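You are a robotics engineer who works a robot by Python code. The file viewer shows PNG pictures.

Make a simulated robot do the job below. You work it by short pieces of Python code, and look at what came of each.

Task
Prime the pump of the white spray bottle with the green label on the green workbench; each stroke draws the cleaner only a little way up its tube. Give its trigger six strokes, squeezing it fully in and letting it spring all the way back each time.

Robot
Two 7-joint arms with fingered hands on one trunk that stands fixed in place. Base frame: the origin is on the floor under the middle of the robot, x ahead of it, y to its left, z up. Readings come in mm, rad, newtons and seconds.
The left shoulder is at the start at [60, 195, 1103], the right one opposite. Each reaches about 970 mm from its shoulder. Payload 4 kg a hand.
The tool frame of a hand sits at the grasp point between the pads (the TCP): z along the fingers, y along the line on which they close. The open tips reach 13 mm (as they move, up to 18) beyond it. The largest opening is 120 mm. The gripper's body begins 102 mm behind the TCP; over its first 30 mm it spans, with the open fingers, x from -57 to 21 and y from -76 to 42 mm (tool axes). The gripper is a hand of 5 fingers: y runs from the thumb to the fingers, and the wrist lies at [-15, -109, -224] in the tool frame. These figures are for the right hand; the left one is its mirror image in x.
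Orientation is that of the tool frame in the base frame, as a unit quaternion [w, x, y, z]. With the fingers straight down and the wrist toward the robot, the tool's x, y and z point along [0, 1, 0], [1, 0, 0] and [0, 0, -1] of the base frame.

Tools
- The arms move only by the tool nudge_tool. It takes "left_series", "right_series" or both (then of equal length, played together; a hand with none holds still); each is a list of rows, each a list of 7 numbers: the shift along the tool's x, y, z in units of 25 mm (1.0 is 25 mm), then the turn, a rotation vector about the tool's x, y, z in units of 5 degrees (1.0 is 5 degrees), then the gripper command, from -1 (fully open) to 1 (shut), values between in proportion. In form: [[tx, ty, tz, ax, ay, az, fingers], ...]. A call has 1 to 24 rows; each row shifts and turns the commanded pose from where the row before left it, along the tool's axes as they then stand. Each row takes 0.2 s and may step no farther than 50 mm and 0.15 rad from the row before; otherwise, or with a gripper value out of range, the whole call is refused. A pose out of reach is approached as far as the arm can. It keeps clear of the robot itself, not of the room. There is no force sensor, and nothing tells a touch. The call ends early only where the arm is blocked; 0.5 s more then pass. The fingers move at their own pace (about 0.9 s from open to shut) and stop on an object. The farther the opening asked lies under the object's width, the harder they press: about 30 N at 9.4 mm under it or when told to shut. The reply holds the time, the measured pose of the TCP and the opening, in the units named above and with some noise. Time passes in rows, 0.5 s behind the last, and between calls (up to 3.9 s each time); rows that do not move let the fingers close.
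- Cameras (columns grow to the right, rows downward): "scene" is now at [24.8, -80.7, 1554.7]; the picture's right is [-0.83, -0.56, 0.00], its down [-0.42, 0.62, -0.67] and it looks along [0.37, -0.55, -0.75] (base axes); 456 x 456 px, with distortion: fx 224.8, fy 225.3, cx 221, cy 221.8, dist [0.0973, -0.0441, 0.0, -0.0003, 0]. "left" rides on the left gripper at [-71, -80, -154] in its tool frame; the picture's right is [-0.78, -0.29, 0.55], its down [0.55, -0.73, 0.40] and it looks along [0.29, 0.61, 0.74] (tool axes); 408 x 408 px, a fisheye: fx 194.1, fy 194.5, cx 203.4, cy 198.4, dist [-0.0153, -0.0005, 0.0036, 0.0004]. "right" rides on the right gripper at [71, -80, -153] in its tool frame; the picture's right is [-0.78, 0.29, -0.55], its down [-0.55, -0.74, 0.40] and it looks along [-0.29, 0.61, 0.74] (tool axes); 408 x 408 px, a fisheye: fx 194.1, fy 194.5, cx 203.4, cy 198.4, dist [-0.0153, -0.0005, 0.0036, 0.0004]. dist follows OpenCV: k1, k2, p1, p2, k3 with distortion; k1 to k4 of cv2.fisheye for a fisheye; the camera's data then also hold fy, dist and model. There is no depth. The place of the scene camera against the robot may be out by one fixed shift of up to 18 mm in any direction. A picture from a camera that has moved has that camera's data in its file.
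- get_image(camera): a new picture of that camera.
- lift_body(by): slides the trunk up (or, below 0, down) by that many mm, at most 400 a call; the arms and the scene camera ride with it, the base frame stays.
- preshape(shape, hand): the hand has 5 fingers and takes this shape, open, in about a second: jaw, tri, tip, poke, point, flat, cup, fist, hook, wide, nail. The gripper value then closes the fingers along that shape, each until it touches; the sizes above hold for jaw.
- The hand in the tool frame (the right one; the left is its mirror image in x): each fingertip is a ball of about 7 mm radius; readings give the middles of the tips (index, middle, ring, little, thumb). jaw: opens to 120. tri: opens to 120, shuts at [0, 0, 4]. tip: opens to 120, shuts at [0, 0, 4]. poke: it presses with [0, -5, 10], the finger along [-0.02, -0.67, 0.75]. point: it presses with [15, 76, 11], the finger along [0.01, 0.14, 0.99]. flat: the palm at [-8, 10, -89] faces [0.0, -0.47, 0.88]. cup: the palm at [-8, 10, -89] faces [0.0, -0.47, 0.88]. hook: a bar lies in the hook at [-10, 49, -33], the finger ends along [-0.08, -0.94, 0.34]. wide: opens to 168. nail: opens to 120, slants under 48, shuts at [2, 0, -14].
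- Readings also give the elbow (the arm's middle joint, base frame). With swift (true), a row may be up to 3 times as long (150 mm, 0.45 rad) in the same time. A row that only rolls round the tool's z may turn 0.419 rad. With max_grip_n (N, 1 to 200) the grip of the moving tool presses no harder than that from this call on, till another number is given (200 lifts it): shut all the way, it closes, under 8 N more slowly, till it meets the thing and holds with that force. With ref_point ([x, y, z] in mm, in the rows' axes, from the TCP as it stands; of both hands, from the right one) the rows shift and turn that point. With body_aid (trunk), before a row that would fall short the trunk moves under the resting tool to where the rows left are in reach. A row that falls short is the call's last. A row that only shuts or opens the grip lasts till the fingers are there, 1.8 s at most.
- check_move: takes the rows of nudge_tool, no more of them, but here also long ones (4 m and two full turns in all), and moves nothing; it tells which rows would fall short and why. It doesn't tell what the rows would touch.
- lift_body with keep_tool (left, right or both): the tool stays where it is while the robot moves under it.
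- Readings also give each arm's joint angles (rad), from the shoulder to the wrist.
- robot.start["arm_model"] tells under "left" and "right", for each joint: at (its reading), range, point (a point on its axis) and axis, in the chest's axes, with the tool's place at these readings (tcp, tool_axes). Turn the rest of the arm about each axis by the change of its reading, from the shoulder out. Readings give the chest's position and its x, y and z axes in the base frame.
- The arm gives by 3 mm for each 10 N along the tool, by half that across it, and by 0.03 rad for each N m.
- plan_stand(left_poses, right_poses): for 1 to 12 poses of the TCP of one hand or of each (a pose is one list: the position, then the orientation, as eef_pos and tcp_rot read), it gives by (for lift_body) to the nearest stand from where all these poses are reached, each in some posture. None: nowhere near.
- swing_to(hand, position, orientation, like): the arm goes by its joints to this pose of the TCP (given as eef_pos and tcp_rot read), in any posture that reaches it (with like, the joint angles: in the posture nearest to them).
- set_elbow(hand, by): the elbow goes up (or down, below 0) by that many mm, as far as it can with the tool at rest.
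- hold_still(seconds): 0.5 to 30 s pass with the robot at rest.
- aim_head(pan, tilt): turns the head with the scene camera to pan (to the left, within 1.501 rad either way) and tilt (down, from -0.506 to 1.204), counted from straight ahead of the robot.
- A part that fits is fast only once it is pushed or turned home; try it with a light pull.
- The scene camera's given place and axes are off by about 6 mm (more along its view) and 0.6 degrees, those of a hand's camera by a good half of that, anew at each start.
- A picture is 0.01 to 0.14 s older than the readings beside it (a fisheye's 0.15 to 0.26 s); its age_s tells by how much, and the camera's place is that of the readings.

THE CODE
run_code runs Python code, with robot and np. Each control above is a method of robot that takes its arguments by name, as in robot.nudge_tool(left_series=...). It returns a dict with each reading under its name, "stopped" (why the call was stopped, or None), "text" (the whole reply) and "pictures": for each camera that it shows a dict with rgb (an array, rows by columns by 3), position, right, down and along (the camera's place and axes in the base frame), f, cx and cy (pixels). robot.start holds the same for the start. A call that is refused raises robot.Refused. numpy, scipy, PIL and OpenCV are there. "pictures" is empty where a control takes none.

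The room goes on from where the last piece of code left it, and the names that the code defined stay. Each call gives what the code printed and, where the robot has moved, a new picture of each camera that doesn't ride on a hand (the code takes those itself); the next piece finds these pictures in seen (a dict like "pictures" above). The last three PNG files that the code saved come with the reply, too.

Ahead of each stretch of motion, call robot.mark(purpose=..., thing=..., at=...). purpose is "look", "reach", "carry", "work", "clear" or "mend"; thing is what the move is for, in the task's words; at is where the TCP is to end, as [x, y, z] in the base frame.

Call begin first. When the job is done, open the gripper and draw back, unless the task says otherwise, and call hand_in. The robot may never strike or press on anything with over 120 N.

Request:
begin()

```text
The code runs in /workdir/runs/start0.
t: 0.0
left_eef_pos: [560.7, -62.8, 1074.3]
left_tcp_rot: [0.0, 0.708, 0.706, 0.0]
left_opening: 119.7
left_shape: jaw
left_fingertips: [[-6.0, 67.1, 4.9], [11.5, 66.8, 5.0], [27.6, 67.6, 0.3], [42.2, 68.6, -18.0], [-0.1, -66.8, 1.4]]
left_joint angles: [-1.525, 0.901, -1.121, 1.763, 0.243, 0.546, 0.449]
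left_elbow: [107.4, -4.5, 1392.9]
right_eef_pos: [433.7, -503.9, 1084.6]
right_tcp_rot: [-0.001, 0.707, 0.707, 0.001]
right_opening: 119.8
right_shape: jaw
right_fingertips: [[6.2, 67.7, 4.2], [-11.1, 67.3, 4.4], [-28.2, 67.9, 0.0], [-43.0, 68.5, -19.0], [-0.5, -66.8, 3.2]]
right_joint angles: [0.201, -0.138, -0.3, 1.937, 0.028, 0.616, -0.649]
right_elbow: [45.5, -321.4, 1434.2]
trunk travel left (down, up): [-525.0, 65.0]
chest position: [1.3, -1.0, 1102.1]
chest axes: [[1.0, -0.0004, -0.0011], [0.0004, 1.0, 0.0016], [0.0011, -0.0016, 1.0]]
head pan, tilt: [-0.974, 0.841]
at 0 s; pictures: scene
```

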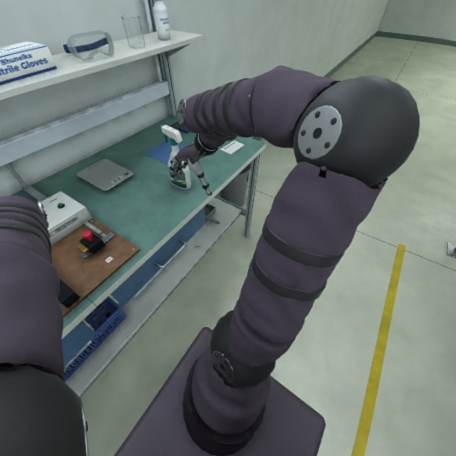

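```python
import numpy as np, cv2
from PIL import Image
print(robot.start.keys())
print(robot.start['text'])
print(robot.start['arm_model'])
def save(p,name,scale=2,crop=None):
    im=p['rgb']
    if crop is not None:
        x0,y0,x1,y1=crop; im=im[y0:y1,x0:x1]
    im=cv2.resize(im,None,fx=scale,fy=scale,interpolation=cv2.INTER_CUBIC)
    Image.fromarray(im).save(name)
P0={}
for c in ['scene','left','right']:
    r=robot.get_image(camera=c)
    P0[c]=r['pictures'][c]
    print(c,{k:v for k,v in P0[c].items() if k!='rgb'})
save(P0['scene'],'s.png',6,(130,90,270,230))
save(P0['left'],'l.png',2)
save(P0['right'],'r.png',2)
```

```text
dict_keys(['stopped', 'text', 't', 'left_eef_pos', 'left_tcp_rot', 'left_opening', 'left_shape', 'left_fingertips', 'left_joint angles', 'left_elbow', 'right_eef_pos', 'right_tcp_rot', 'right_opening', 'right_shape', 'right_fingertips', 'right_joint angles', 'right_elbow', 'trunk travel left (down, up)', 'chest position', 'chest axes', 'head pan, tilt', 'pictures', 'arm_model'])
t: 0.0
left_eef_pos: [560.7, -62.8, 1074.3]
left_tcp_rot: [0.0, 0.708, 0.706, 0.0]
left_opening: 119.7
left_shape: jaw
left_fingertips: [[-6.0, 67.1, 4.9], [11.5, 66.8, 5.0], [27.6, 67.6, 0.3], [42.2, 68.6, -18.0], [-0.1, -66.8, 1.4]]
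left_joint angles: [-1.525, 0.901, -1.121, 1.763, 0.243, 0.546, 0.449]
left_elbow: [107.4, -4.5, 1392.9]
right_eef_pos: [433.7, -503.9, 1084.6]
right_tcp_rot: [-0.001, 0.707, 0.707, 0.001]
right_opening: 119.8
right_shape: jaw
right_fingertips: [[6.2, 67.7, 4.2], [-11.1, 67.3, 4.4], [-28.2, 67.9, 0.0], [-43.0, 68.5, -19.0], [-0.5, -66.8, 3.2]]
right_joint angles: [0.201, -0.138, -0.3, 1.937, 0.028, 0.616, -0.649]
right_elbow: [45.5, -321.4, 1434.2]
trunk travel left (down, up): [-525.0, 65.0]
chest position: [1.3, -1.0, 1102.1]
chest axes: [[1.0, -0.0004, -0.0011], [0.0004, 1.0, 0.0016], [0.0011, -0.0016, 1.0]]
head pan, tilt: [-0.974, 0.841]
{'left': {'at': [-1.52594, 0.90059, -1.12033, 1.76208, 0.24295, 0.54664, 0.44942], 'range': [[-2.25147, 2.25147], [-1.46608, 2.05949], [-2.56563, 2.56563], [0.03491, 2.56563], [-2.86234, 2.86234], [-2.00713, 2.00713], [-3.00197, 3.00197]], 'point': [[59.0, 139.2, -156.0], [58.8, 196.4, 0.0], [62.5, 141.3, 90.2], [105.2, 0.3, 291.4], [213.6, -47.2, 276.2], [449.9, -43.6, 197.3], [492.1, -43.9, 141.5]], 'axis': [[-0.001, 0.3444, 0.9388], [0.999, 0.0421, -0.0144], [-0.0343, 0.5211, -0.8528], [0.4095, 0.7857, 0.4637], [-0.8885, 0.2281, 0.3981], [0.3476, 0.901, 0.2596], [-0.6034, 0.003, 0.7975]], 'slides': [False, False, False, False, False, False, False], 'tcp': [558.9, -59.4, -26.1], 'tool_axes': [[0.0014, 1.0, -0.0027], [1.0, -0.0014, 0.002], [0.002, -0.0027, -1.0]]}, 'right': {'at': [0.20141, -0.13858, -0.30002, 1.93679, 0.02827, 0.6168, -0.64926], 'range': [[-2.25147, 2.25147], [-1.46608, 2.05949], [-2.56563, 2.56563], [0.03491, 2.56563], [-2.86234, 2.86234], [-2.00713, 2.00713], [-3.00197, 3.00197]], 'point': [[59.0, -136.1, -155.6], [58.8, -192.9, 0.7], [44.4, -225.9, 100.0], [43.5, -321.5, 330.4], [147.7, -378.9, 320.8], [323.0,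 -515.0, 207.7], [365.2, -515.1, 151.9]], 'axis': [[0.001, 0.3414, -0.9399], [0.1998, 0.9209, 0.3347], [-0.1363, -0.3122, 0.9402], [0.4777, 0.8107, 0.3384], [0.8592, -0.3508, -0.3724], [0.4827, 0.7971, 0.3628], [0.6028, -0.0019, -0.7979]], 'slides': [False, False, False, False, False, False, False], 'tcp': [431.9, -500.5, -15.9], 'tool_axes': [[0.0003, 1.0, -0.0021], [1.0, -0.0003, 0.0012], [0.0012, -0.0021, -1.0]]}}
scene {'position': array([  24.8,  -80.7, 1554.7]), 'right': array([-0.8275, -0.5615,  0.    ]), 'down': array([-0.4192,  0.6178, -0.6653]), 'along': array([ 0.3735, -0.5505, -0.7466]), 'f': 224.8, 'cx': 221.0, 'cy': 221.8, 'fy': 225.3, 'dist': array([ 0.0973, -0.0441,  0.    , -0.0003,  0.    ]), 'model': 'radial', 'age_s': 0.04}
left {'position': array([ 480.1, -133. , 1229.5]), 'right': array([-0.2922, -0.7837, -0.5482]), 'down': array([-0.7344,  0.551 , -0.3963]), 'along': array([ 0.6126,  0.2868, -0.7365]), 'f': 194.1, 'cx': 203.4, 'cy': 198.4, 'fy': 194.5, 'dist': array([-0.0153, -0.0005,  0.0036,  0.0004]), 'model': 'fisheye', 'age_s': 0.194}
right {'position': array([ 353. , -433.2, 1238.5]), 'right': array([ 0.2915, -0.7855,  0.5459]), 'down': array([-0.7358, -0.5488, -0.3968]), 'along': array([ 0.6112, -0.2861, -0.7379]), 'f': 194.1, 'cx': 203.4, 'cy': 198.4, 'fy': 194.5, 'dist': array([-0.0153, -0.0005,  0.0036,  0.0004]), 'model': 'fisheye', 'age_s': 0.186}
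at 0 s; pictures: s.png, l.png, r.png
```

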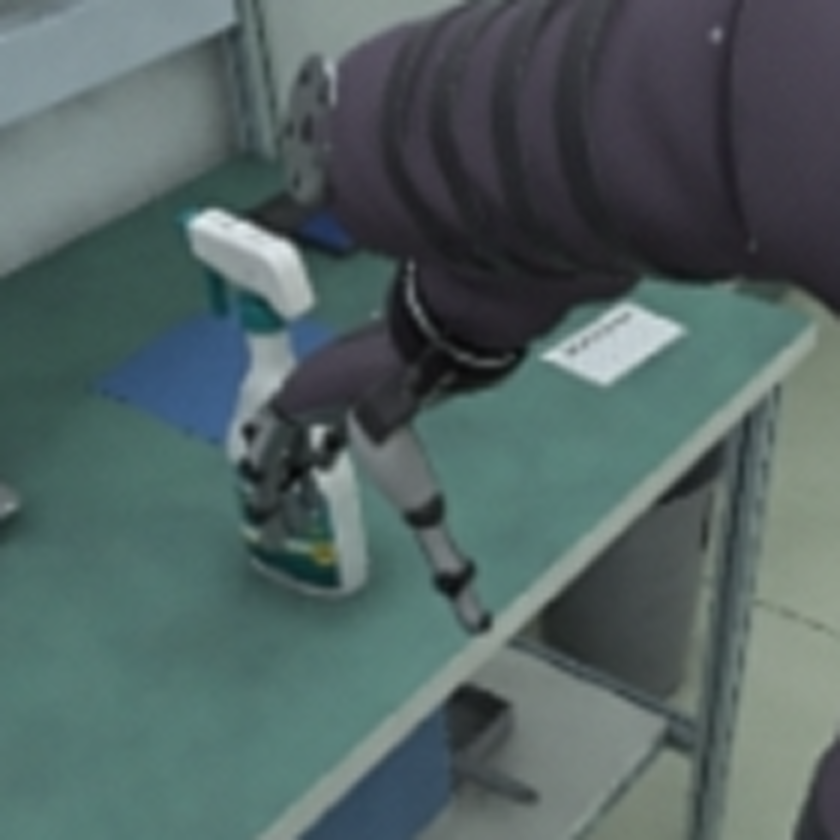

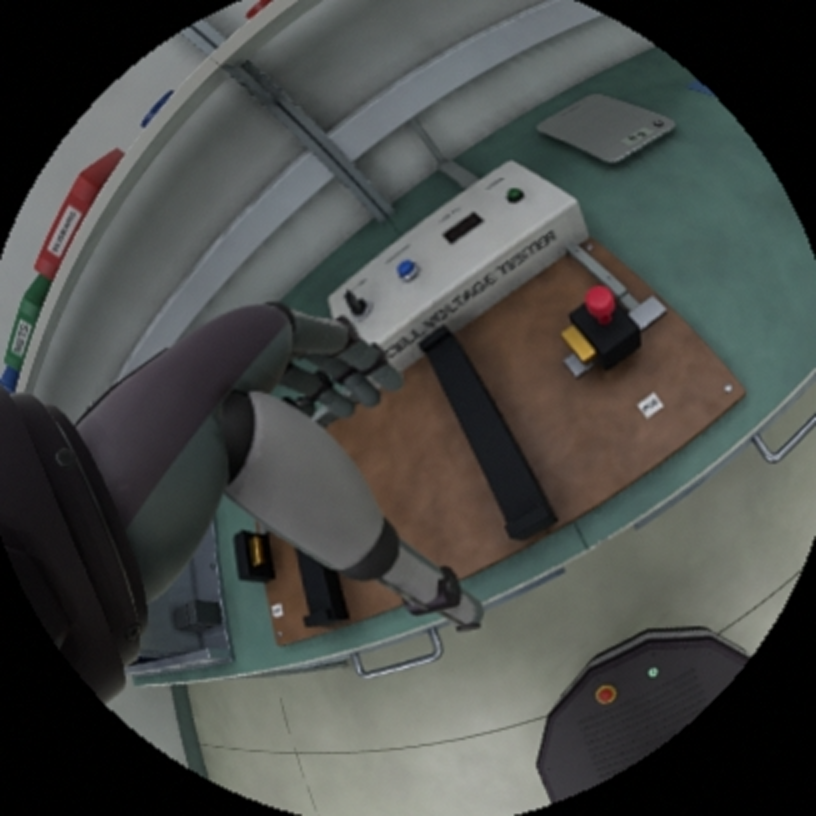

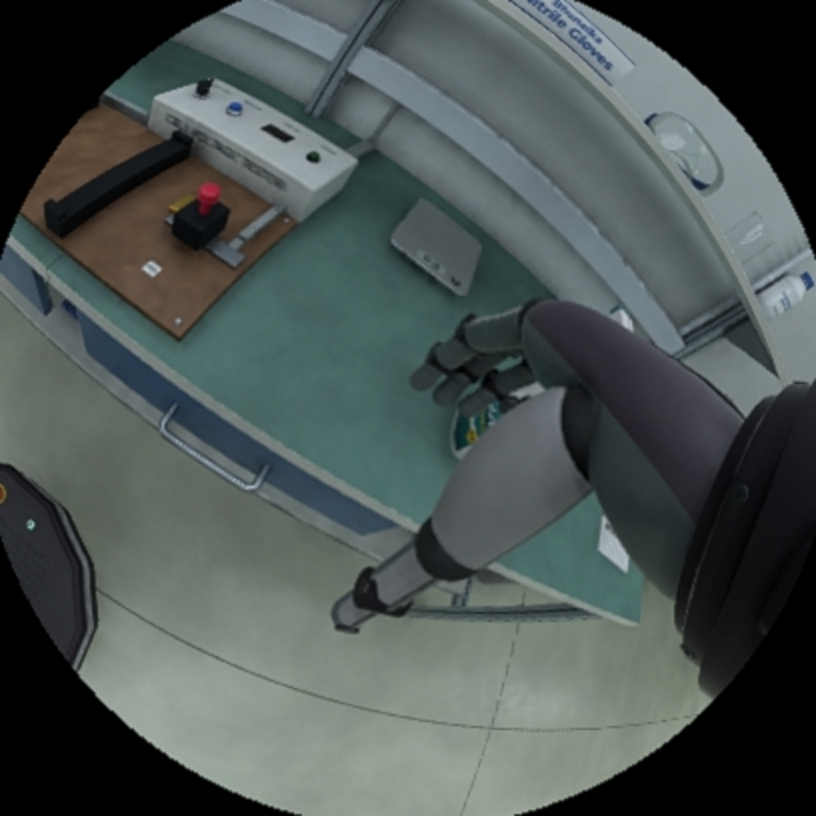

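```python
from scipy.spatial.transform import Rotation as Rot
def KD(p):
    return np.array([[p['f'],0,p['cx']],[0,p['fy'],p['cy']],[0,0,1.]]),np.array(p['dist'],float)
def RC(p): return np.stack([p['right'],p['down'],p['along']],1)
def ray(p,u,v):
    K,D=KD(p); pt=np.array([[[u,v]]],float)
    if p['model']=='fisheye':
        x=(u-p['cx'])/p['f']; y=(v-p['cy'])/p['fy']; td=np.hypot(x,y); t=td
        for i in range(20):
            t=td/(1+D[0]*t**2+D[1]*t**4+D[2]*t**6+D[3]*t**8)
        d=np.array([np.sin(t)*x/max(td,1e-9),np.sin(t)*y/max(td,1e-9),np.cos(t)])
    else:
        n=cv2.undistortPointsIter(pt,K,D,None,None,(3,100,1e-9))[0,0]; d=np.array([n[0],n[1],1])
    d=RC(p)@d
    return np.array(p['position'],float),d/np.linalg.norm(d)
def proj(p,X):
    X=np.atleast_2d(np.array(X,float)); K,D=KD(p)
    c=(X-p['position'])@RC(p)
    if p['model']=='fisheye':
        r=np.hypot(c[:,0],c[:,1]); t=np.arctan2(r,c[:,2]); td=t*(1+D[0]*t**2+D[1]*t**4+D[2]*t**6+D[3]*t**8)
        return np.stack([p['f']*td*c[:,0]/r+p['cx'],p['fy']*td*c[:,1]/r+p['cy']],1)
    return cv2.projectPoints(c,np.zeros(3),np.zeros(3),K,D)[0][:,0]
def tri(*obs):
    A=np.zeros((3,3));b=np.zeros(3);rs=[ray(*o) for o in obs]
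    for o,d in rs:
        M=np.eye(3)-np.outer(d,d);A+=M;b+=M@o
    X=np.linalg.solve(A,b)
    return X.round(1),[round(float(np.linalg.norm(np.cross(X-o,d))),1) for o,d in rs]
def onz(p,u,v,z):
    o,d=ray(p,u,v); return (o+d*(z-o[2])/d[2]).round(1)
def crop(p,name,box,scale,grid=10,pts=None):
    x0,y0,x1,y1=box
    im=cv2.resize(p['rgb'][y0:y1,x0:x1],None,fx=scale,fy=scale,interpolation=cv2.INTER_CUBIC).copy()
    if grid:
        for x in range((x0//grid+1)*grid,x1,grid):
            X=int((x-x0+.5)*scale); cv2.line(im,(X,0),(X,8),(255,255,0),1); cv2.putText(im,str(x),(X-12,20),0,0.35,(255,255,0),1)
        for y in range((y0//grid+1)*grid,y1,grid):
            Y=int((y-y0+.5)*scale); cv2.line(im,(0,Y),(8,Y),(255,255,0),1); cv2.putText(im,str(y),(10,Y+4),0,0.35,(255,255,0),1)
    if pts is not None:
        for u,v in proj(p,pts):
            cv2.circle(im,(int((u-x0+.5)*scale),int((v-y0+.5)*scale)),2,(255,0,0),-1)
    Image.fromarray(im).save(name); return im
S,L,R=P0['scene'],P0['left'],P0['right']
crop(S,'s.png',(30,110,230,310),5)
crop(R,'r.png',(200,130,340,270),7)
print('board corner',tri((S,139.5,249.5),(L,372.5,196),(R,90.5,170)))
print('red',tri((S,87,234),(L,300,149),(R,104.5,95)))
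print('label',tri((S,109,259.5),(L,325,202.5),(R,75.5,134)))
```

```text
board corner (array([ 551.5, -312.6,  855. ]), [2.9, 1.7, 1.9])
red (array([ 678.5, -228.9,  944.6]), [4.3, 3.2, 1.4])
label (array([ 599.6, -220.6,  864. ]), [3.5, 2.3, 1.6])
at 0 s; pictures: s.png, r.png
```

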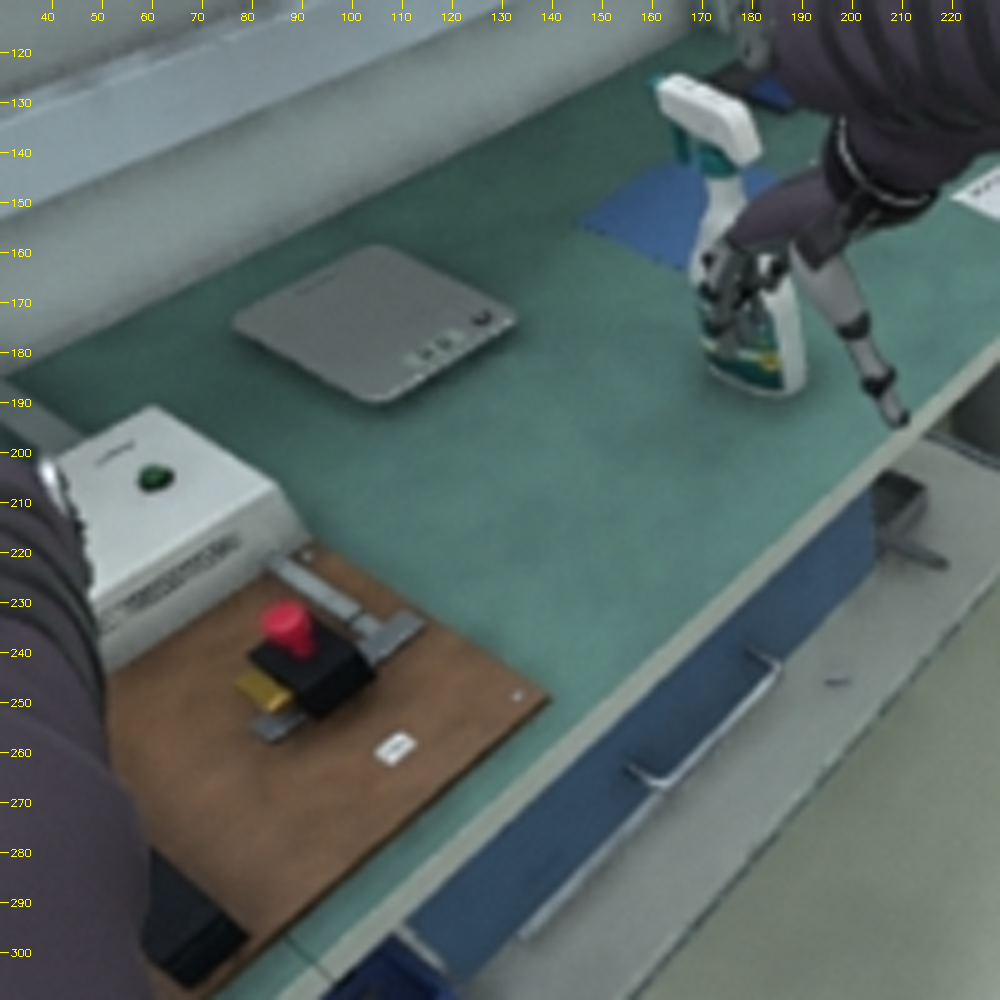

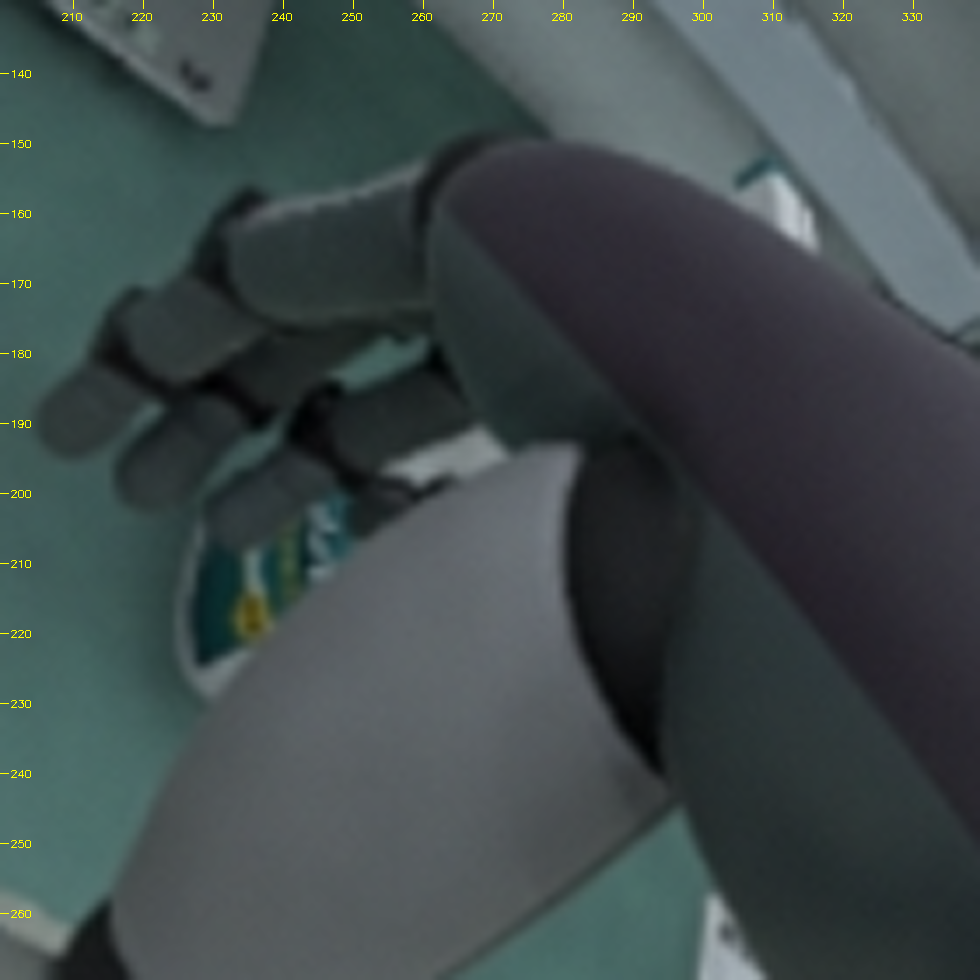

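```python
print('yellow',tri((S,183.3,181.8),(R,235.5,217.5)))
print('nozzle',tri((S,161,125.8),(R,307.5,153.8)))
for z in (845,855):
    print(z,[onz(S,u,v,z) for u,v in [(171.5,183),(178,187),(186,188.5),(190.5,185)]],[onz(R,u,v,z) for u,v in [(228,203),(225,216),(229,229)]])
    print('edge',[onz(S,u,v,z) for u,v in [(100,293),(160,237),(225,181),(265,143)]])
# hand check in scene
def TR(rd,h):
    q=rd[h+'_tcp_rot']; return np.array(rd[h+'_eef_pos'],float),Rot.from_quat([q[1],q[2],q[3],q[0]]).as_matrix()
p,Rm=TR(robot.start,'right')
tips=np.array(robot.start['right_fingertips'])@Rm.T+p
print(tips,proj(S,tips),proj(R,tips))
crop(S,'s.png',(145,115,220,200),12,5,tips)
```

```text
yellow (array([ 620.7, -652.4,  919.8]), [4.0, 4.0])
nozzle (array([ 708.4, -665.2, 1132.8]), [6.8, 6.8])
845 [array([ 726.8, -678.9,  845. ]), array([ 680.3, -673.9,  845. ]), array([ 641.2, -687.2,  845. ]), array([ 640.1, -720.1,  845. ])] [array([ 719.3, -665. ,  845. ]), array([ 671.4, -667.3,  845. ]), array([ 640.9, -692. ,  845. ])]
edge [array([ 530.3, -131.2,  845. ]), array([ 534.6, -401.7,  845. ]), array([ 517. , -841.9,  845. ]), array([  516.6, -1277.4,   845. ])]
855 [array([ 716.9, -670.4,  855. ]), array([ 671.1, -665.5,  855. ]), array([ 632.5, -678.7,  855. ]), array([ 631.4, -711.1,  855. ])] [array([ 710. , -659.1,  855. ]), array([ 663.3, -661.4,  855. ]), array([ 633.6, -685.4,  855. ])]
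edge [array([ 523.2, -130.5,  855. ]), array([ 527.4, -397.2,  855. ]), array([ 510.1, -831.2,  855. ]), array([  509.6, -1260.6,   855. ])]
[[ 501.4        -497.68814364 1080.41755567]
 [ 501.         -514.98750865 1080.16861739]
 [ 501.6        -532.09988717 1084.52022647]
 [ 502.2        -546.95357607 1103.47828349]
 [ 366.9        -504.39094568 1081.39859838]] [[173.34217189 179.51981426]
 [176.89150798 177.0050202 ]
 [179.90220104 173.36310499]
 [181.85976355 166.46819419]
 [206.75195996 193.27275393]] [[209.93940107 188.87242478]
 [220.97902034 197.40164567]
 [233.93776498 203.39908214]
 [253.57117082 203.69060133]
 [172.94166956 306.30932795]]
at 0 s; pictures: s.png
```

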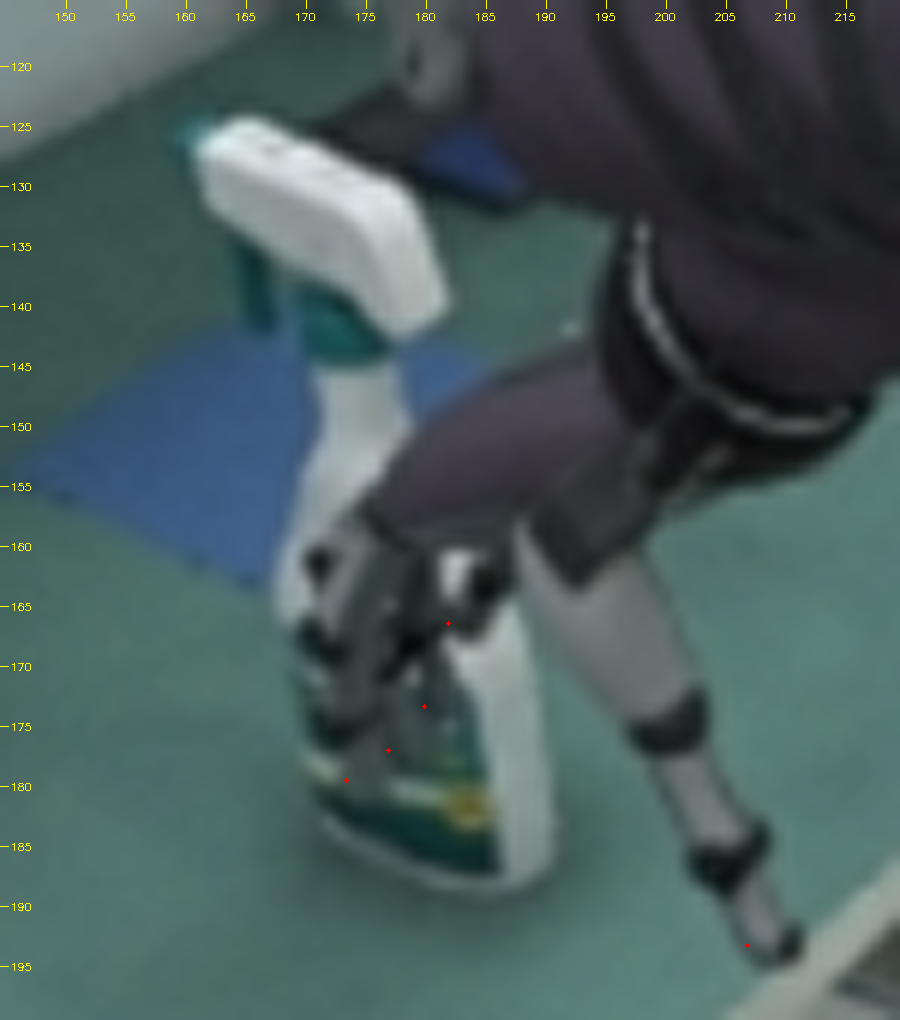

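```python
for z in (1110,1130):
    print(z,[onz(S,u,v,z) for u,v in [(163.5,125.5),(176.5,130.3),(161,127),(174.5,132)]])
def ori(yaw,tilt):
    # tool y along heading yaw (deg), fingers lean from straight down toward -y by tilt (deg)
    R0=np.array([[0,1,0],[1,0,0],[0,0,-1.]]).T
    return Rot.from_euler('z',yaw,degrees=True).as_matrix()@Rot.from_euler('x',-tilt,degrees=True).as_matrix()@R0
def quat(Rm):
    q=Rot.from_matrix(Rm).as_quat(); return [q[3],q[0],q[1],q[2]]
def rows_for(p0,R0,poses):
    rows=[]
    for p1,R1,g in poses:
        t=R0.T@(np.array(p1,float)-p0)/25; a=np.degrees(Rot.from_matrix(R0.T@R1).as_rotvec())/5
        rows.append([float(x) for x in (*t,*a,g)]); p0,R0=np.array(p1,float),R1
    return rows
def line(p0,R0,p1,R1,n,g0=-1,g1=None,ease=True):
    if g1 is None: g1=g0
    rv=Rot.from_matrix(R0.T@R1).as_rotvec(); out=[]
    for i in range(1,n+1):
        s=i/n
        if ease: s=0.5*s+0.5*(3*s*s-2*s**3)
        out.append((p0+(np.array(p1,float)-p0)*s,R0@Rot.from_rotvec(rv*s).as_matrix(),g0+(g1-g0)*s))
    return out
p0,R0=TR(robot.start,'right')
for tilt in (45,60,75,90):
    rows=rows_for(p0,R0,line(p0,R0,[660,-570,1080],ori(5,tilt),14)+[([675,-690,1060],ori(5,tilt),-1)])
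    print(tilt,robot.check_move(right_series=rows)['text'])
for Rm in [ori(5,-90),ori(185,-90),ori(5,-45)]:
    try: print(np.round(Rm,2).T.tolist(),robot.plan_stand(right_poses=[[675,-690,1060]+quat(Rm)])['text'])
    except Exception as e: print(e)
```

```text
1110 [array([ 743.4, -715.9, 1110. ]), array([ 673.5, -716.6, 1110. ]), array([ 742.7, -700.5, 1110. ]), array([ 670.8, -701.5, 1110. ])]
1130 [array([ 711.1, -687.3, 1130. ]), array([ 644.3, -688. , 1130. ]), array([ 710.4, -672.6, 1130. ]), array([ 641.7, -673.6, 1130. ])]
45 every row is in reach
right fingertips at the last pose, as now bent (base frame): [[741.0, -682.0, 1053.0], [742.0, -694.0, 1065.0], [744.0, -703.0, 1081.0], [745.0, -700.0, 1104.0], [608.0, -696.0, 1060.0]]
60 every row is in reach
right fingertips at the last pose, as now bent (base frame): [[741.0, -684.0, 1054.0], [742.0, -693.0, 1068.0], [743.0, -697.0, 1086.0], [744.0, -689.0, 1108.0], [608.0, -696.0, 1060.0]]
75 every row is in reach
right fingertips at the last pose, as now bent (base frame): [[741.0, -686.0, 1054.0], [742.0, -691.0, 1070.0], [743.0, -690.0, 1088.0], [743.0, -677.0, 1107.0], [608.0, -697.0, 1061.0]]
90 every row is in reach
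right fingertips at the last pose, as now bent (base frame): [[742.0, -688.0, 1055.0], [742.0, -688.0, 1072.0], [742.0, -683.0, 1089.0], [742.0, -665.0, 1104.0], [608.0, -697.0, 1061.0]]
[[-0.0, 0.0, 1.0], [1.0, 0.09, 0.0], [-0.09, 1.0, -0.0]] by: None
[[0.0, -0.0, 1.0], [-1.0, -0.09, 0.0], [0.09, -1.0, -0.0]] by: None
[[-0.06, 0.7, 0.71], [1.0, 0.09, 0.0], [-0.06, 0.7, -0.71]] by: None
at 0 s; pictures: scene
```

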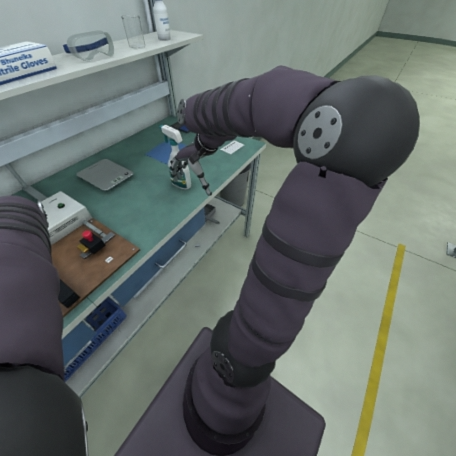

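```python
pS,RS=TR(robot.start,'right')
camT=RS.T@(R['position']-pS); camR=RS.T@RC(R)
def vcam(p,Rm):
    c=dict(R); c['position']=p+Rm@camT; A=Rm@camR; c['right'],c['down'],c['along']=A[:,0],A[:,1],A[:,2]; return c
bm=[[x,-690,1125] for x in range(645,725,8)]+[[705,-690,z] for z in range(1050,1100,6)]+[[655,-690,z] for z in range(1020,1100,8)]+[[x,-690,z] for x in (630,720) for z in range(850,1000,20)]
ims=[]
for p,t in [([550,-530,1080],40),([600,-540,1075],60),([640,-550,1070],75),([675,-570,1065],75),([675,-620,1060],75),([680,-690,1060],75)]:
    im=R['rgb'].copy()
    for u,v in proj(vcam(np.array(p,float),ori(0,t)),bm): cv2.circle(im,(int(u),int(v)),1,(255,0,0),-1)
    ims.append(im)
Image.fromarray(np.vstack([np.hstack(ims[:3]),np.hstack(ims[3:])])).save('v.png')
```

```text
at 0 s; pictures: v.png
```

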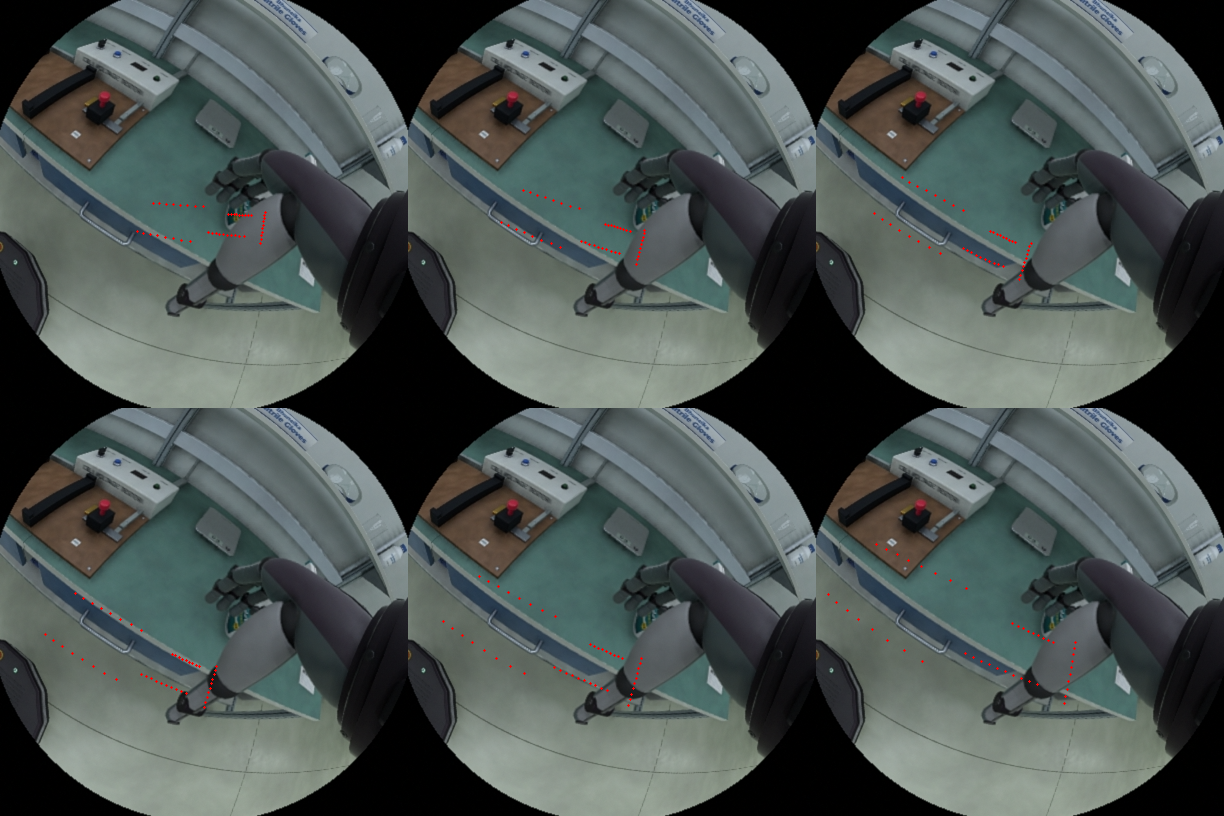

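```python
last=robot.start
def go(poses,**kw):
    global last,cmd
    p0,R0=cmd
    rows=rows_for(p0,R0,poses)
    last=robot.nudge_tool(right_series=rows,**kw)
    cmd=(np.array(poses[-1][0],float),poses[-1][1])
    p,Rm=TR(last,'right')
    print('stopped',last['stopped'],'t',last['t'],'pos',p,'err',(p-cmd[0]).round(1),'roterr',np.degrees(Rot.from_matrix(Rm@cmd[1].T).as_rotvec()).round(2),'open',last['right_opening'])
    return last
def pic(c='right'):
    return robot.get_image(camera=c)['pictures'][c]
cmd=TR(robot.start,'right')
robot.mark(purpose='reach',thing='trigger of the white spray bottle',at=[680,-690,1060])
go(line(*cmd,[590,-525,1085],ori(0,78),13))
print(last['text'])
R1=pic(); S1=pic('scene'); L1=pic('left')
save(R1,'r.png',2.5)
crop(S1,'s.png',(145,115,220,200),12,5)
```

```text
stopped None t 3.9 pos [ 589.6 -523.4 1085.6] err [-0.4  1.6  0.6] roterr [ 0.11  0.09 -0.28] open 119.9
t: 3.9
left_eef_pos: [562.2, -62.5, 1074.9]
left_tcp_rot: [-0.001, 0.708, 0.706, 0.0]
left_opening: 119.7
left_shape: jaw
left_fingertips: [[-6.0, 67.1, 4.9], [11.5, 66.8, 5.0], [27.6, 67.6, 0.3], [42.2, 68.6, -18.0], [-0.1, -66.8, 1.4]]
left_joint angles: [-1.527, 0.901, -1.121, 1.763, 0.243, 0.548, 0.449]
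left_elbow: [106.5, -3.9, 1394.2]
right_eef_pos: [589.6, -523.4, 1085.6]
right_tcp_rot: [0.443, 0.551, 0.549, -0.446]
right_opening: 119.9
right_shape: jaw
right_fingertips: [[6.2, 67.7, 4.2], [-11.1, 67.3, 4.4], [-28.2, 67.9, 0.0], [-43.0, 68.5, -19.0], [-0.5, -66.8, 3.2]]
right_joint angles: [0.539, 0.361, 0.239, 2.157, -2.505, 1.21, 1.052]
right_elbow: [202.7, -374.8, 1375.7]
right joints allow a turn about the tool's z of: [1.92, -3.84]
trunk travel left (down, up): [-525.0, 65.0]
chest position: [1.8, -0.8, 1102.1]
chest axes: [[1.0, 0.0, -0.0015], [0.0, 1.0, 0.0014], [0.0015, -0.0014, 1.0]]
head pan, tilt: [-0.974, 0.841]
at 4 s; pictures: scene, r.png, s.png
```

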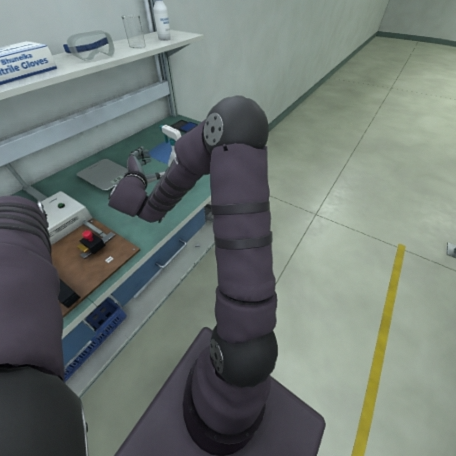

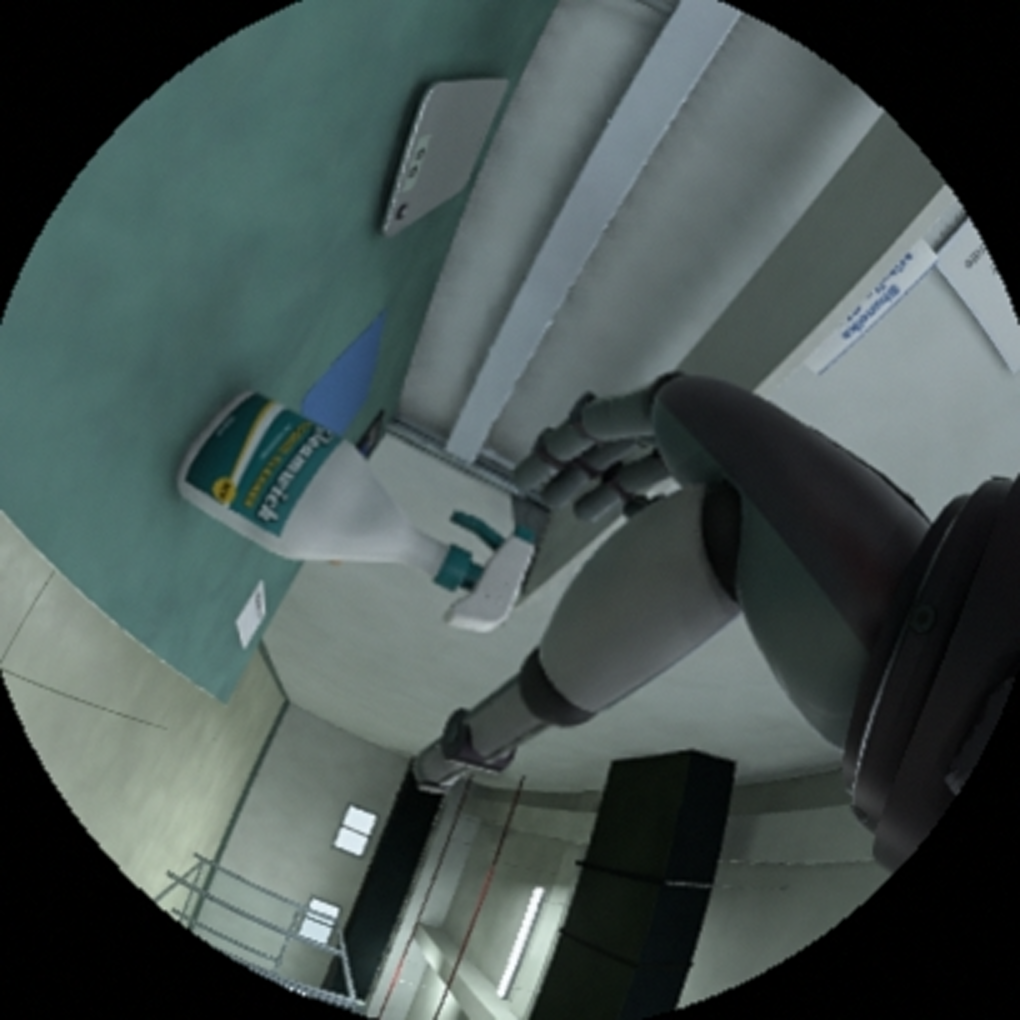

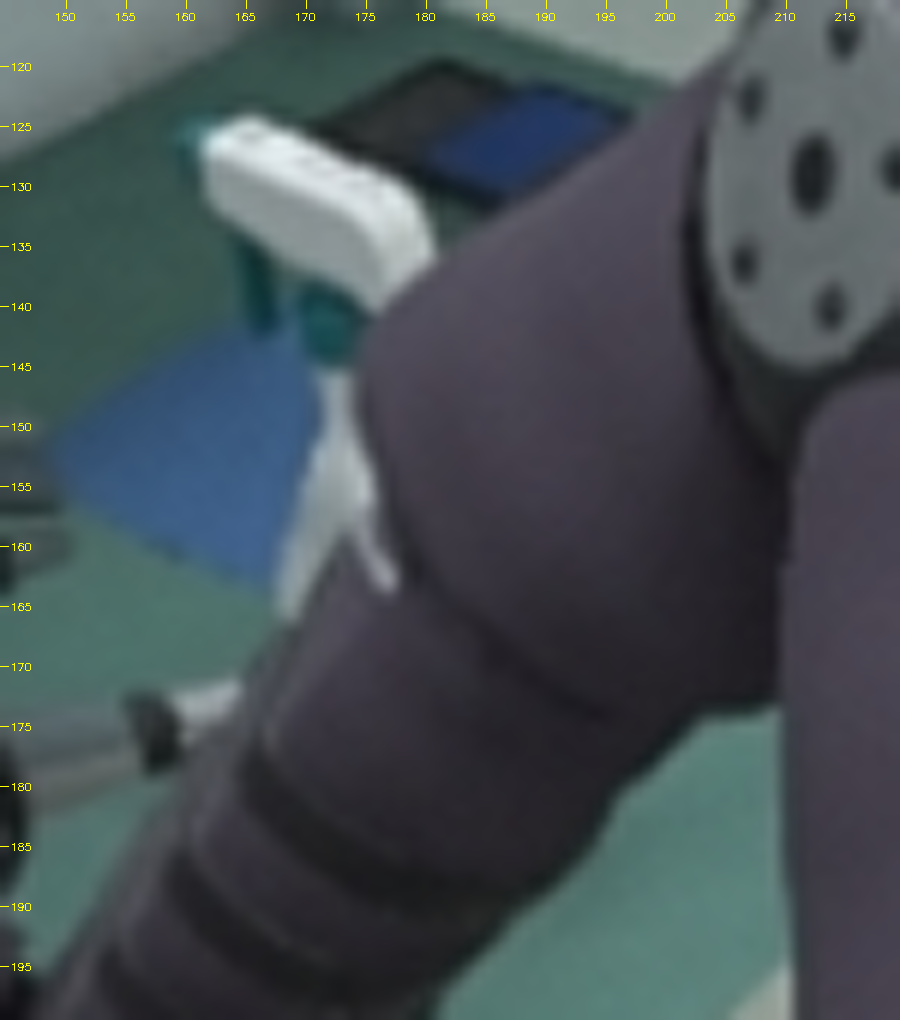

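```python
def avgpic(c='right',n=5):
    ps=[pic(c) for i in range(n)]
    p=dict(ps[0]); p['rgb']=np.mean([q['rgb'].astype(float) for q in ps],0).round().astype(np.uint8)
    for k in ('position','right','down','along'): p[k]=np.mean([q[k] for q in ps],0)
    return p
R1=avgpic()
crop(R1,'r.png',(160,190,230,265),13,5)
def plane(p,y,xr=(600,770),zr=(980,1150),s=5,yaw=0,x0=675,gamma=0.8,pts=None):
    xs=np.arange(xr[0],xr[1],1/s); zs=np.arange(zr[1],zr[0],-1/s)
    X,Z=np.meshgrid(xs,zs); P=np.stack([X.ravel(),y+(X.ravel()-x0)*np.tan(np.radians(yaw)),Z.ravel()],1)
    uv=proj(p,P).reshape(*X.shape,2).astype(np.float32)
    im=cv2.remap(p['rgb'],uv[...,0],uv[...,1],cv2.INTER_CUBIC)
    im=(255*(im/255.)**gamma).astype(np.uint8).copy()
    for x in range(xr[0],xr[1],10):
        u=int((x-xr[0])*s); cv2.putText(im,str(x),(u-10,12),0,0.35,(255,255,0),1)
        for z in range(zr[0],zr[1],10):
            cv2.circle(im,(u,int((zr[1]-z)*s)),1,(255,255,0),-1)
    for z in range(zr[0],zr[1],10): cv2.putText(im,str(z),(2,int((zr[1]-z)*s)+4),0,0.35,(255,255,0),1)
    return im
print('yellow',tri((S,183.3,181.8),(R,235.5,217.5),(R1,89.5,196)),tri((R,235.5,217.5),(R1,89.5,196)))
print('trigger tip',tri((S,166.3,142),(R1,180.5,206)))
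print('nozzle',tri((S,160.5,126),(R1,209.5,212.5),(R,307.5,153.8)))
print('collar',tri((S,173.3,142),(R1,180.5,226)))
Image.fromarray(plane(R1,-690)).save('p.png')
```

```text
yellow (array([ 635., -664.,  906.]), [5.4, 3.0, 2.9]) (array([ 635.4, -660.2,  909.1]), [0.4, 0.4])
trigger tip (array([ 718. , -685.9, 1061.5]), [4.0, 4.0])
nozzle (array([ 733.7, -681. , 1122.1]), [7.8, 2.6, 5.5])
collar (array([ 675.8, -684.3, 1076.7]), [5.2, 5.2])
at 4 s; pictures: r.png, p.png
```

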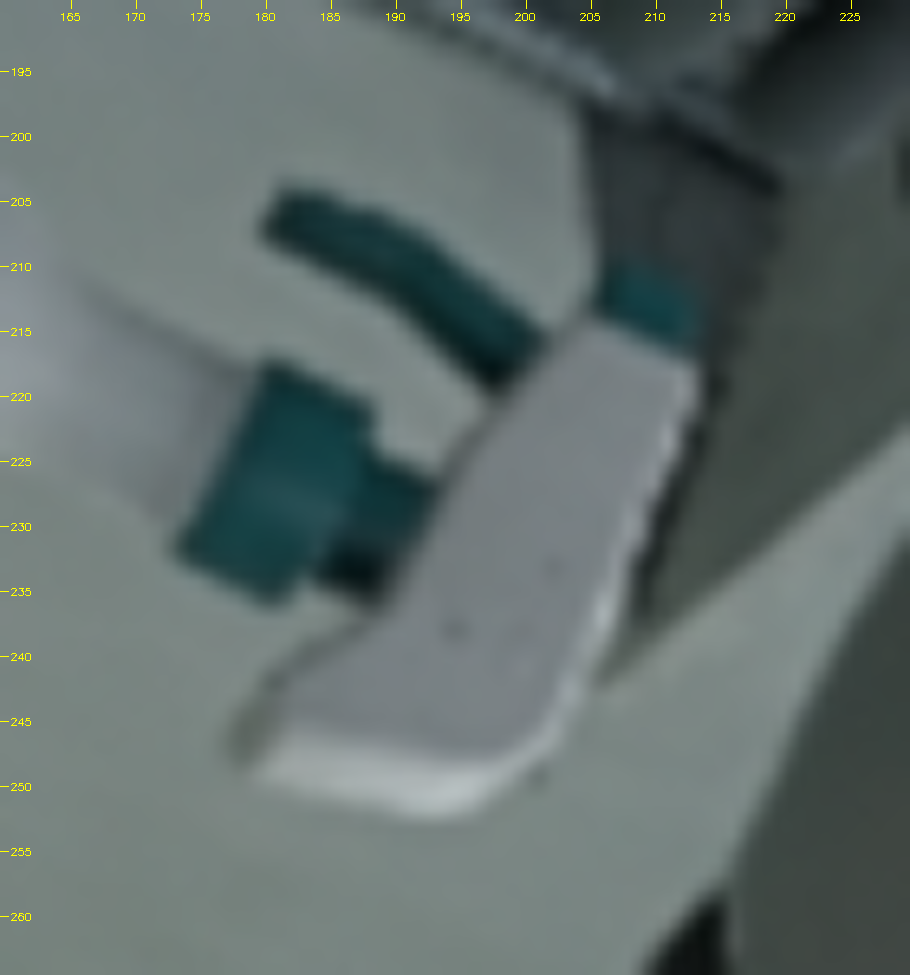

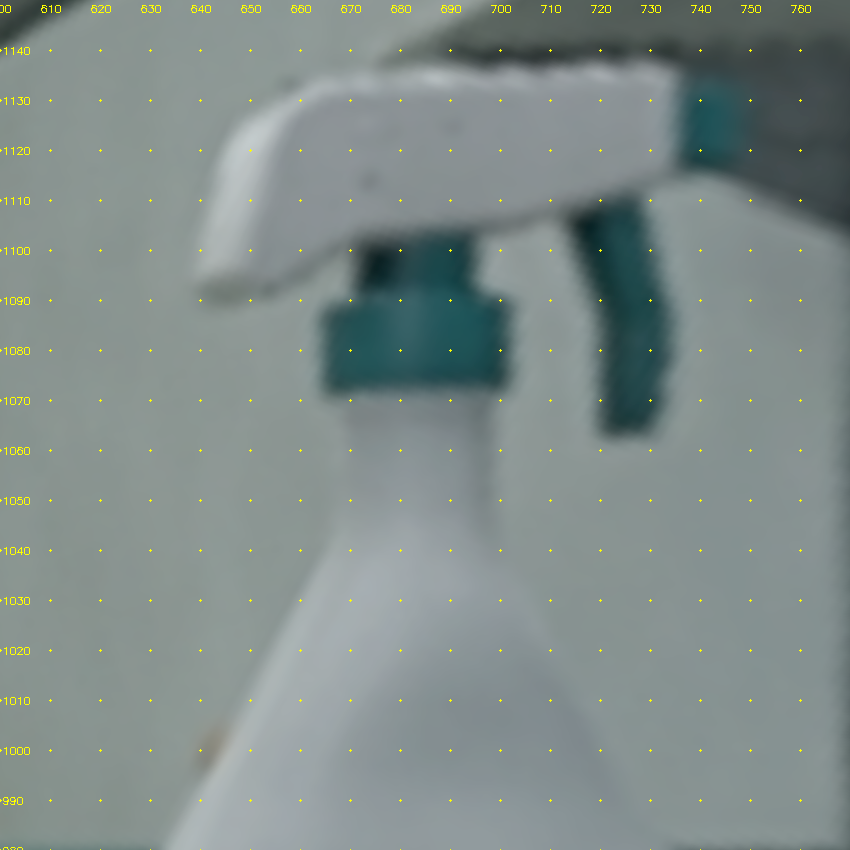

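```python
def ori2(yaw,tilt,roll):
    return Rot.from_euler('z',yaw,degrees=True).as_matrix()@Rot.from_euler('y',roll,degrees=True).as_matrix()@ori(0,tilt)
RG=ori2(0,80,19); PG=np.array([687,-683,1089.]); PP=PG-85*RG[:,2]
print(PP)
rows=rows_for(*cmd,line(*cmd,PP,RG,7)+[(PG,RG,-1)])
print(robot.check_move(right_series=rows)['text'])
robot.mark(purpose='reach',thing='trigger of the white spray bottle',at=PG.tolist())
last=robot.preshape(shape='tip',hand='right')
print(last['right_fingertips'],last['right_opening'],last['right_eef_pos'])
Rt=pic()
bm=[[x,-688,1125] for x in range(650,750,8)]+[[728,-688,z] for z in range(1063,1110,6)]+[[667,-688,z] for z in range(1040,1090,8)]+[[643,-688,z] for z in range(1090,1125,6)]
ims=[]
for p in [PG-120*RG[:,2],PP,PG]:
    im=Rt['rgb'].copy()
    for u,v in proj(vcam(p,RG),bm): cv2.circle(im,(int(u),int(v)),1,(255,0,0),-1)
    ims.append(cv2.resize(im[120:360,100:320],None,fx=2,fy=2))
Image.fromarray(np.hstack(ims)).save('v.png')
save(Rt,'r.png',2.5)
```

```text
[ 691.80541692 -599.29134099 1102.9559441 ]
every row is in reach
right fingertips at the last pose, as now bent (base frame): [[748.0, -686.0, 1062.0], [753.0, -689.0, 1078.0], [760.0, -687.0, 1094.0], [766.0, -672.0, 1111.0], [623.0, -684.0, 1112.0]]
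[[-0.2, 66.9, 4.5], [-8.7, -7.0, -50.6], [-23.3, -10.6, -58.7], [-38.1, -11.3, -66.1], [-0.5, -66.8, 3.2]] 119.8 [589.6, -523.3, 1085.7]
at 5 s; pictures: scene, v.png, r.png
```

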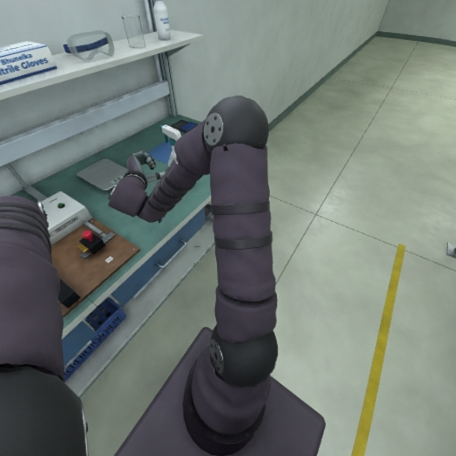

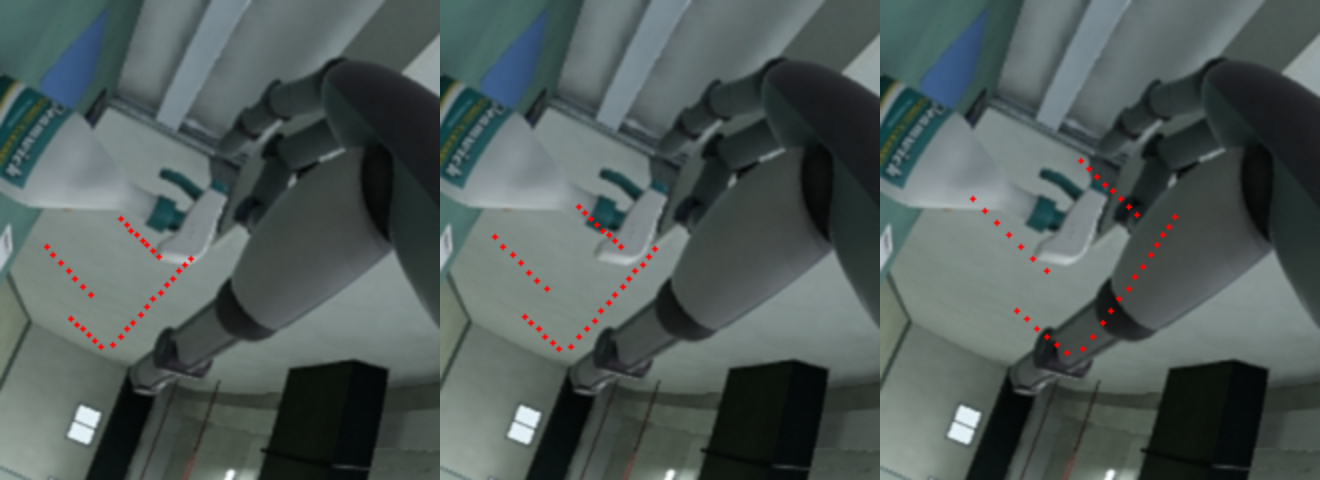

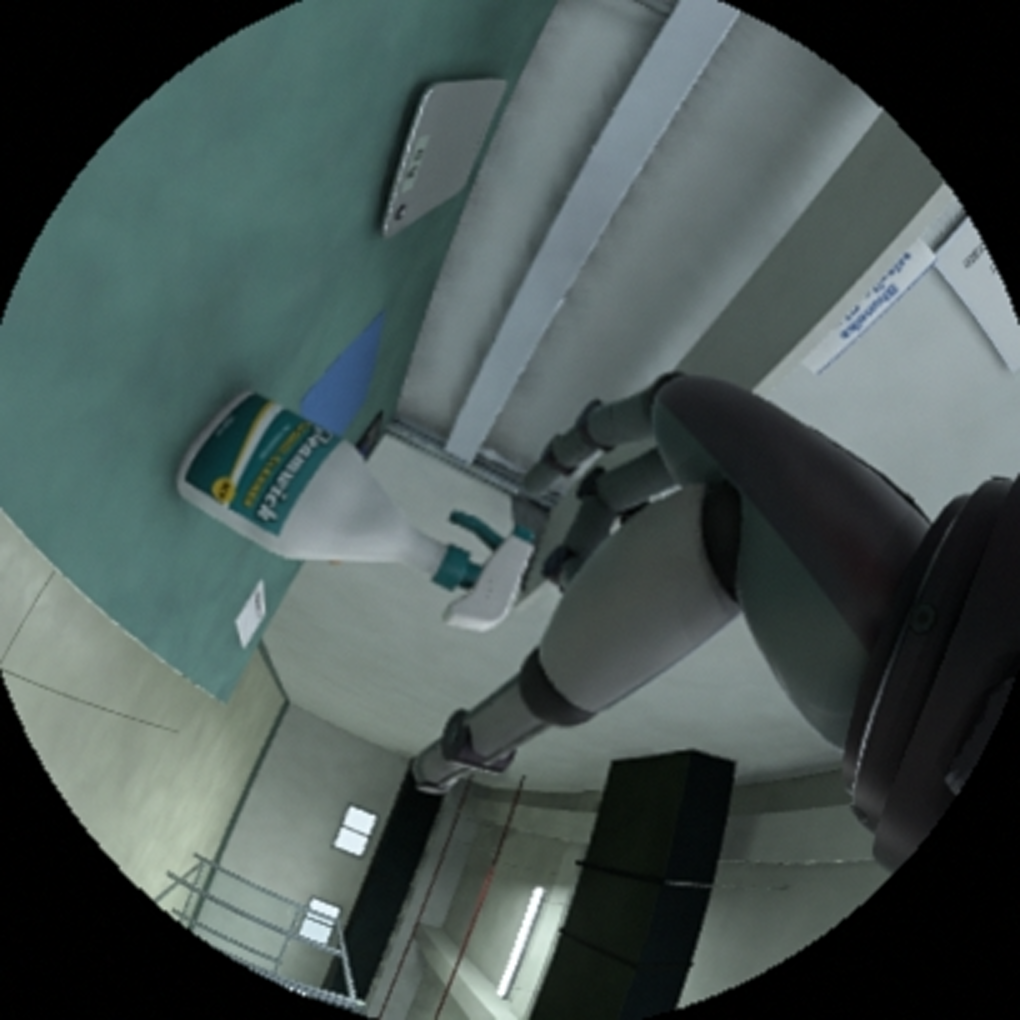

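```python
go(line(*cmd,PP,RG,7))
R2=avgpic(); S2=avgpic('scene',3)
save(R2,'r.png',2.5)
crop(R2,'c.png',(115,200,215,310),9,5)
Image.fromarray(np.hstack([plane(R1,-688,zr=(1030,1150),s=4),plane(R2,-688,zr=(1030,1150),s=4)])).save('p.png')
```

```text
stopped None t 6.8 pos [ 690.3 -597.8 1103.2] err [-1.5  1.5  0.2] roterr [-0.    0.08 -0.07] open 119.9
at 7 s; pictures: scene, r.png, c.png, p.png
```

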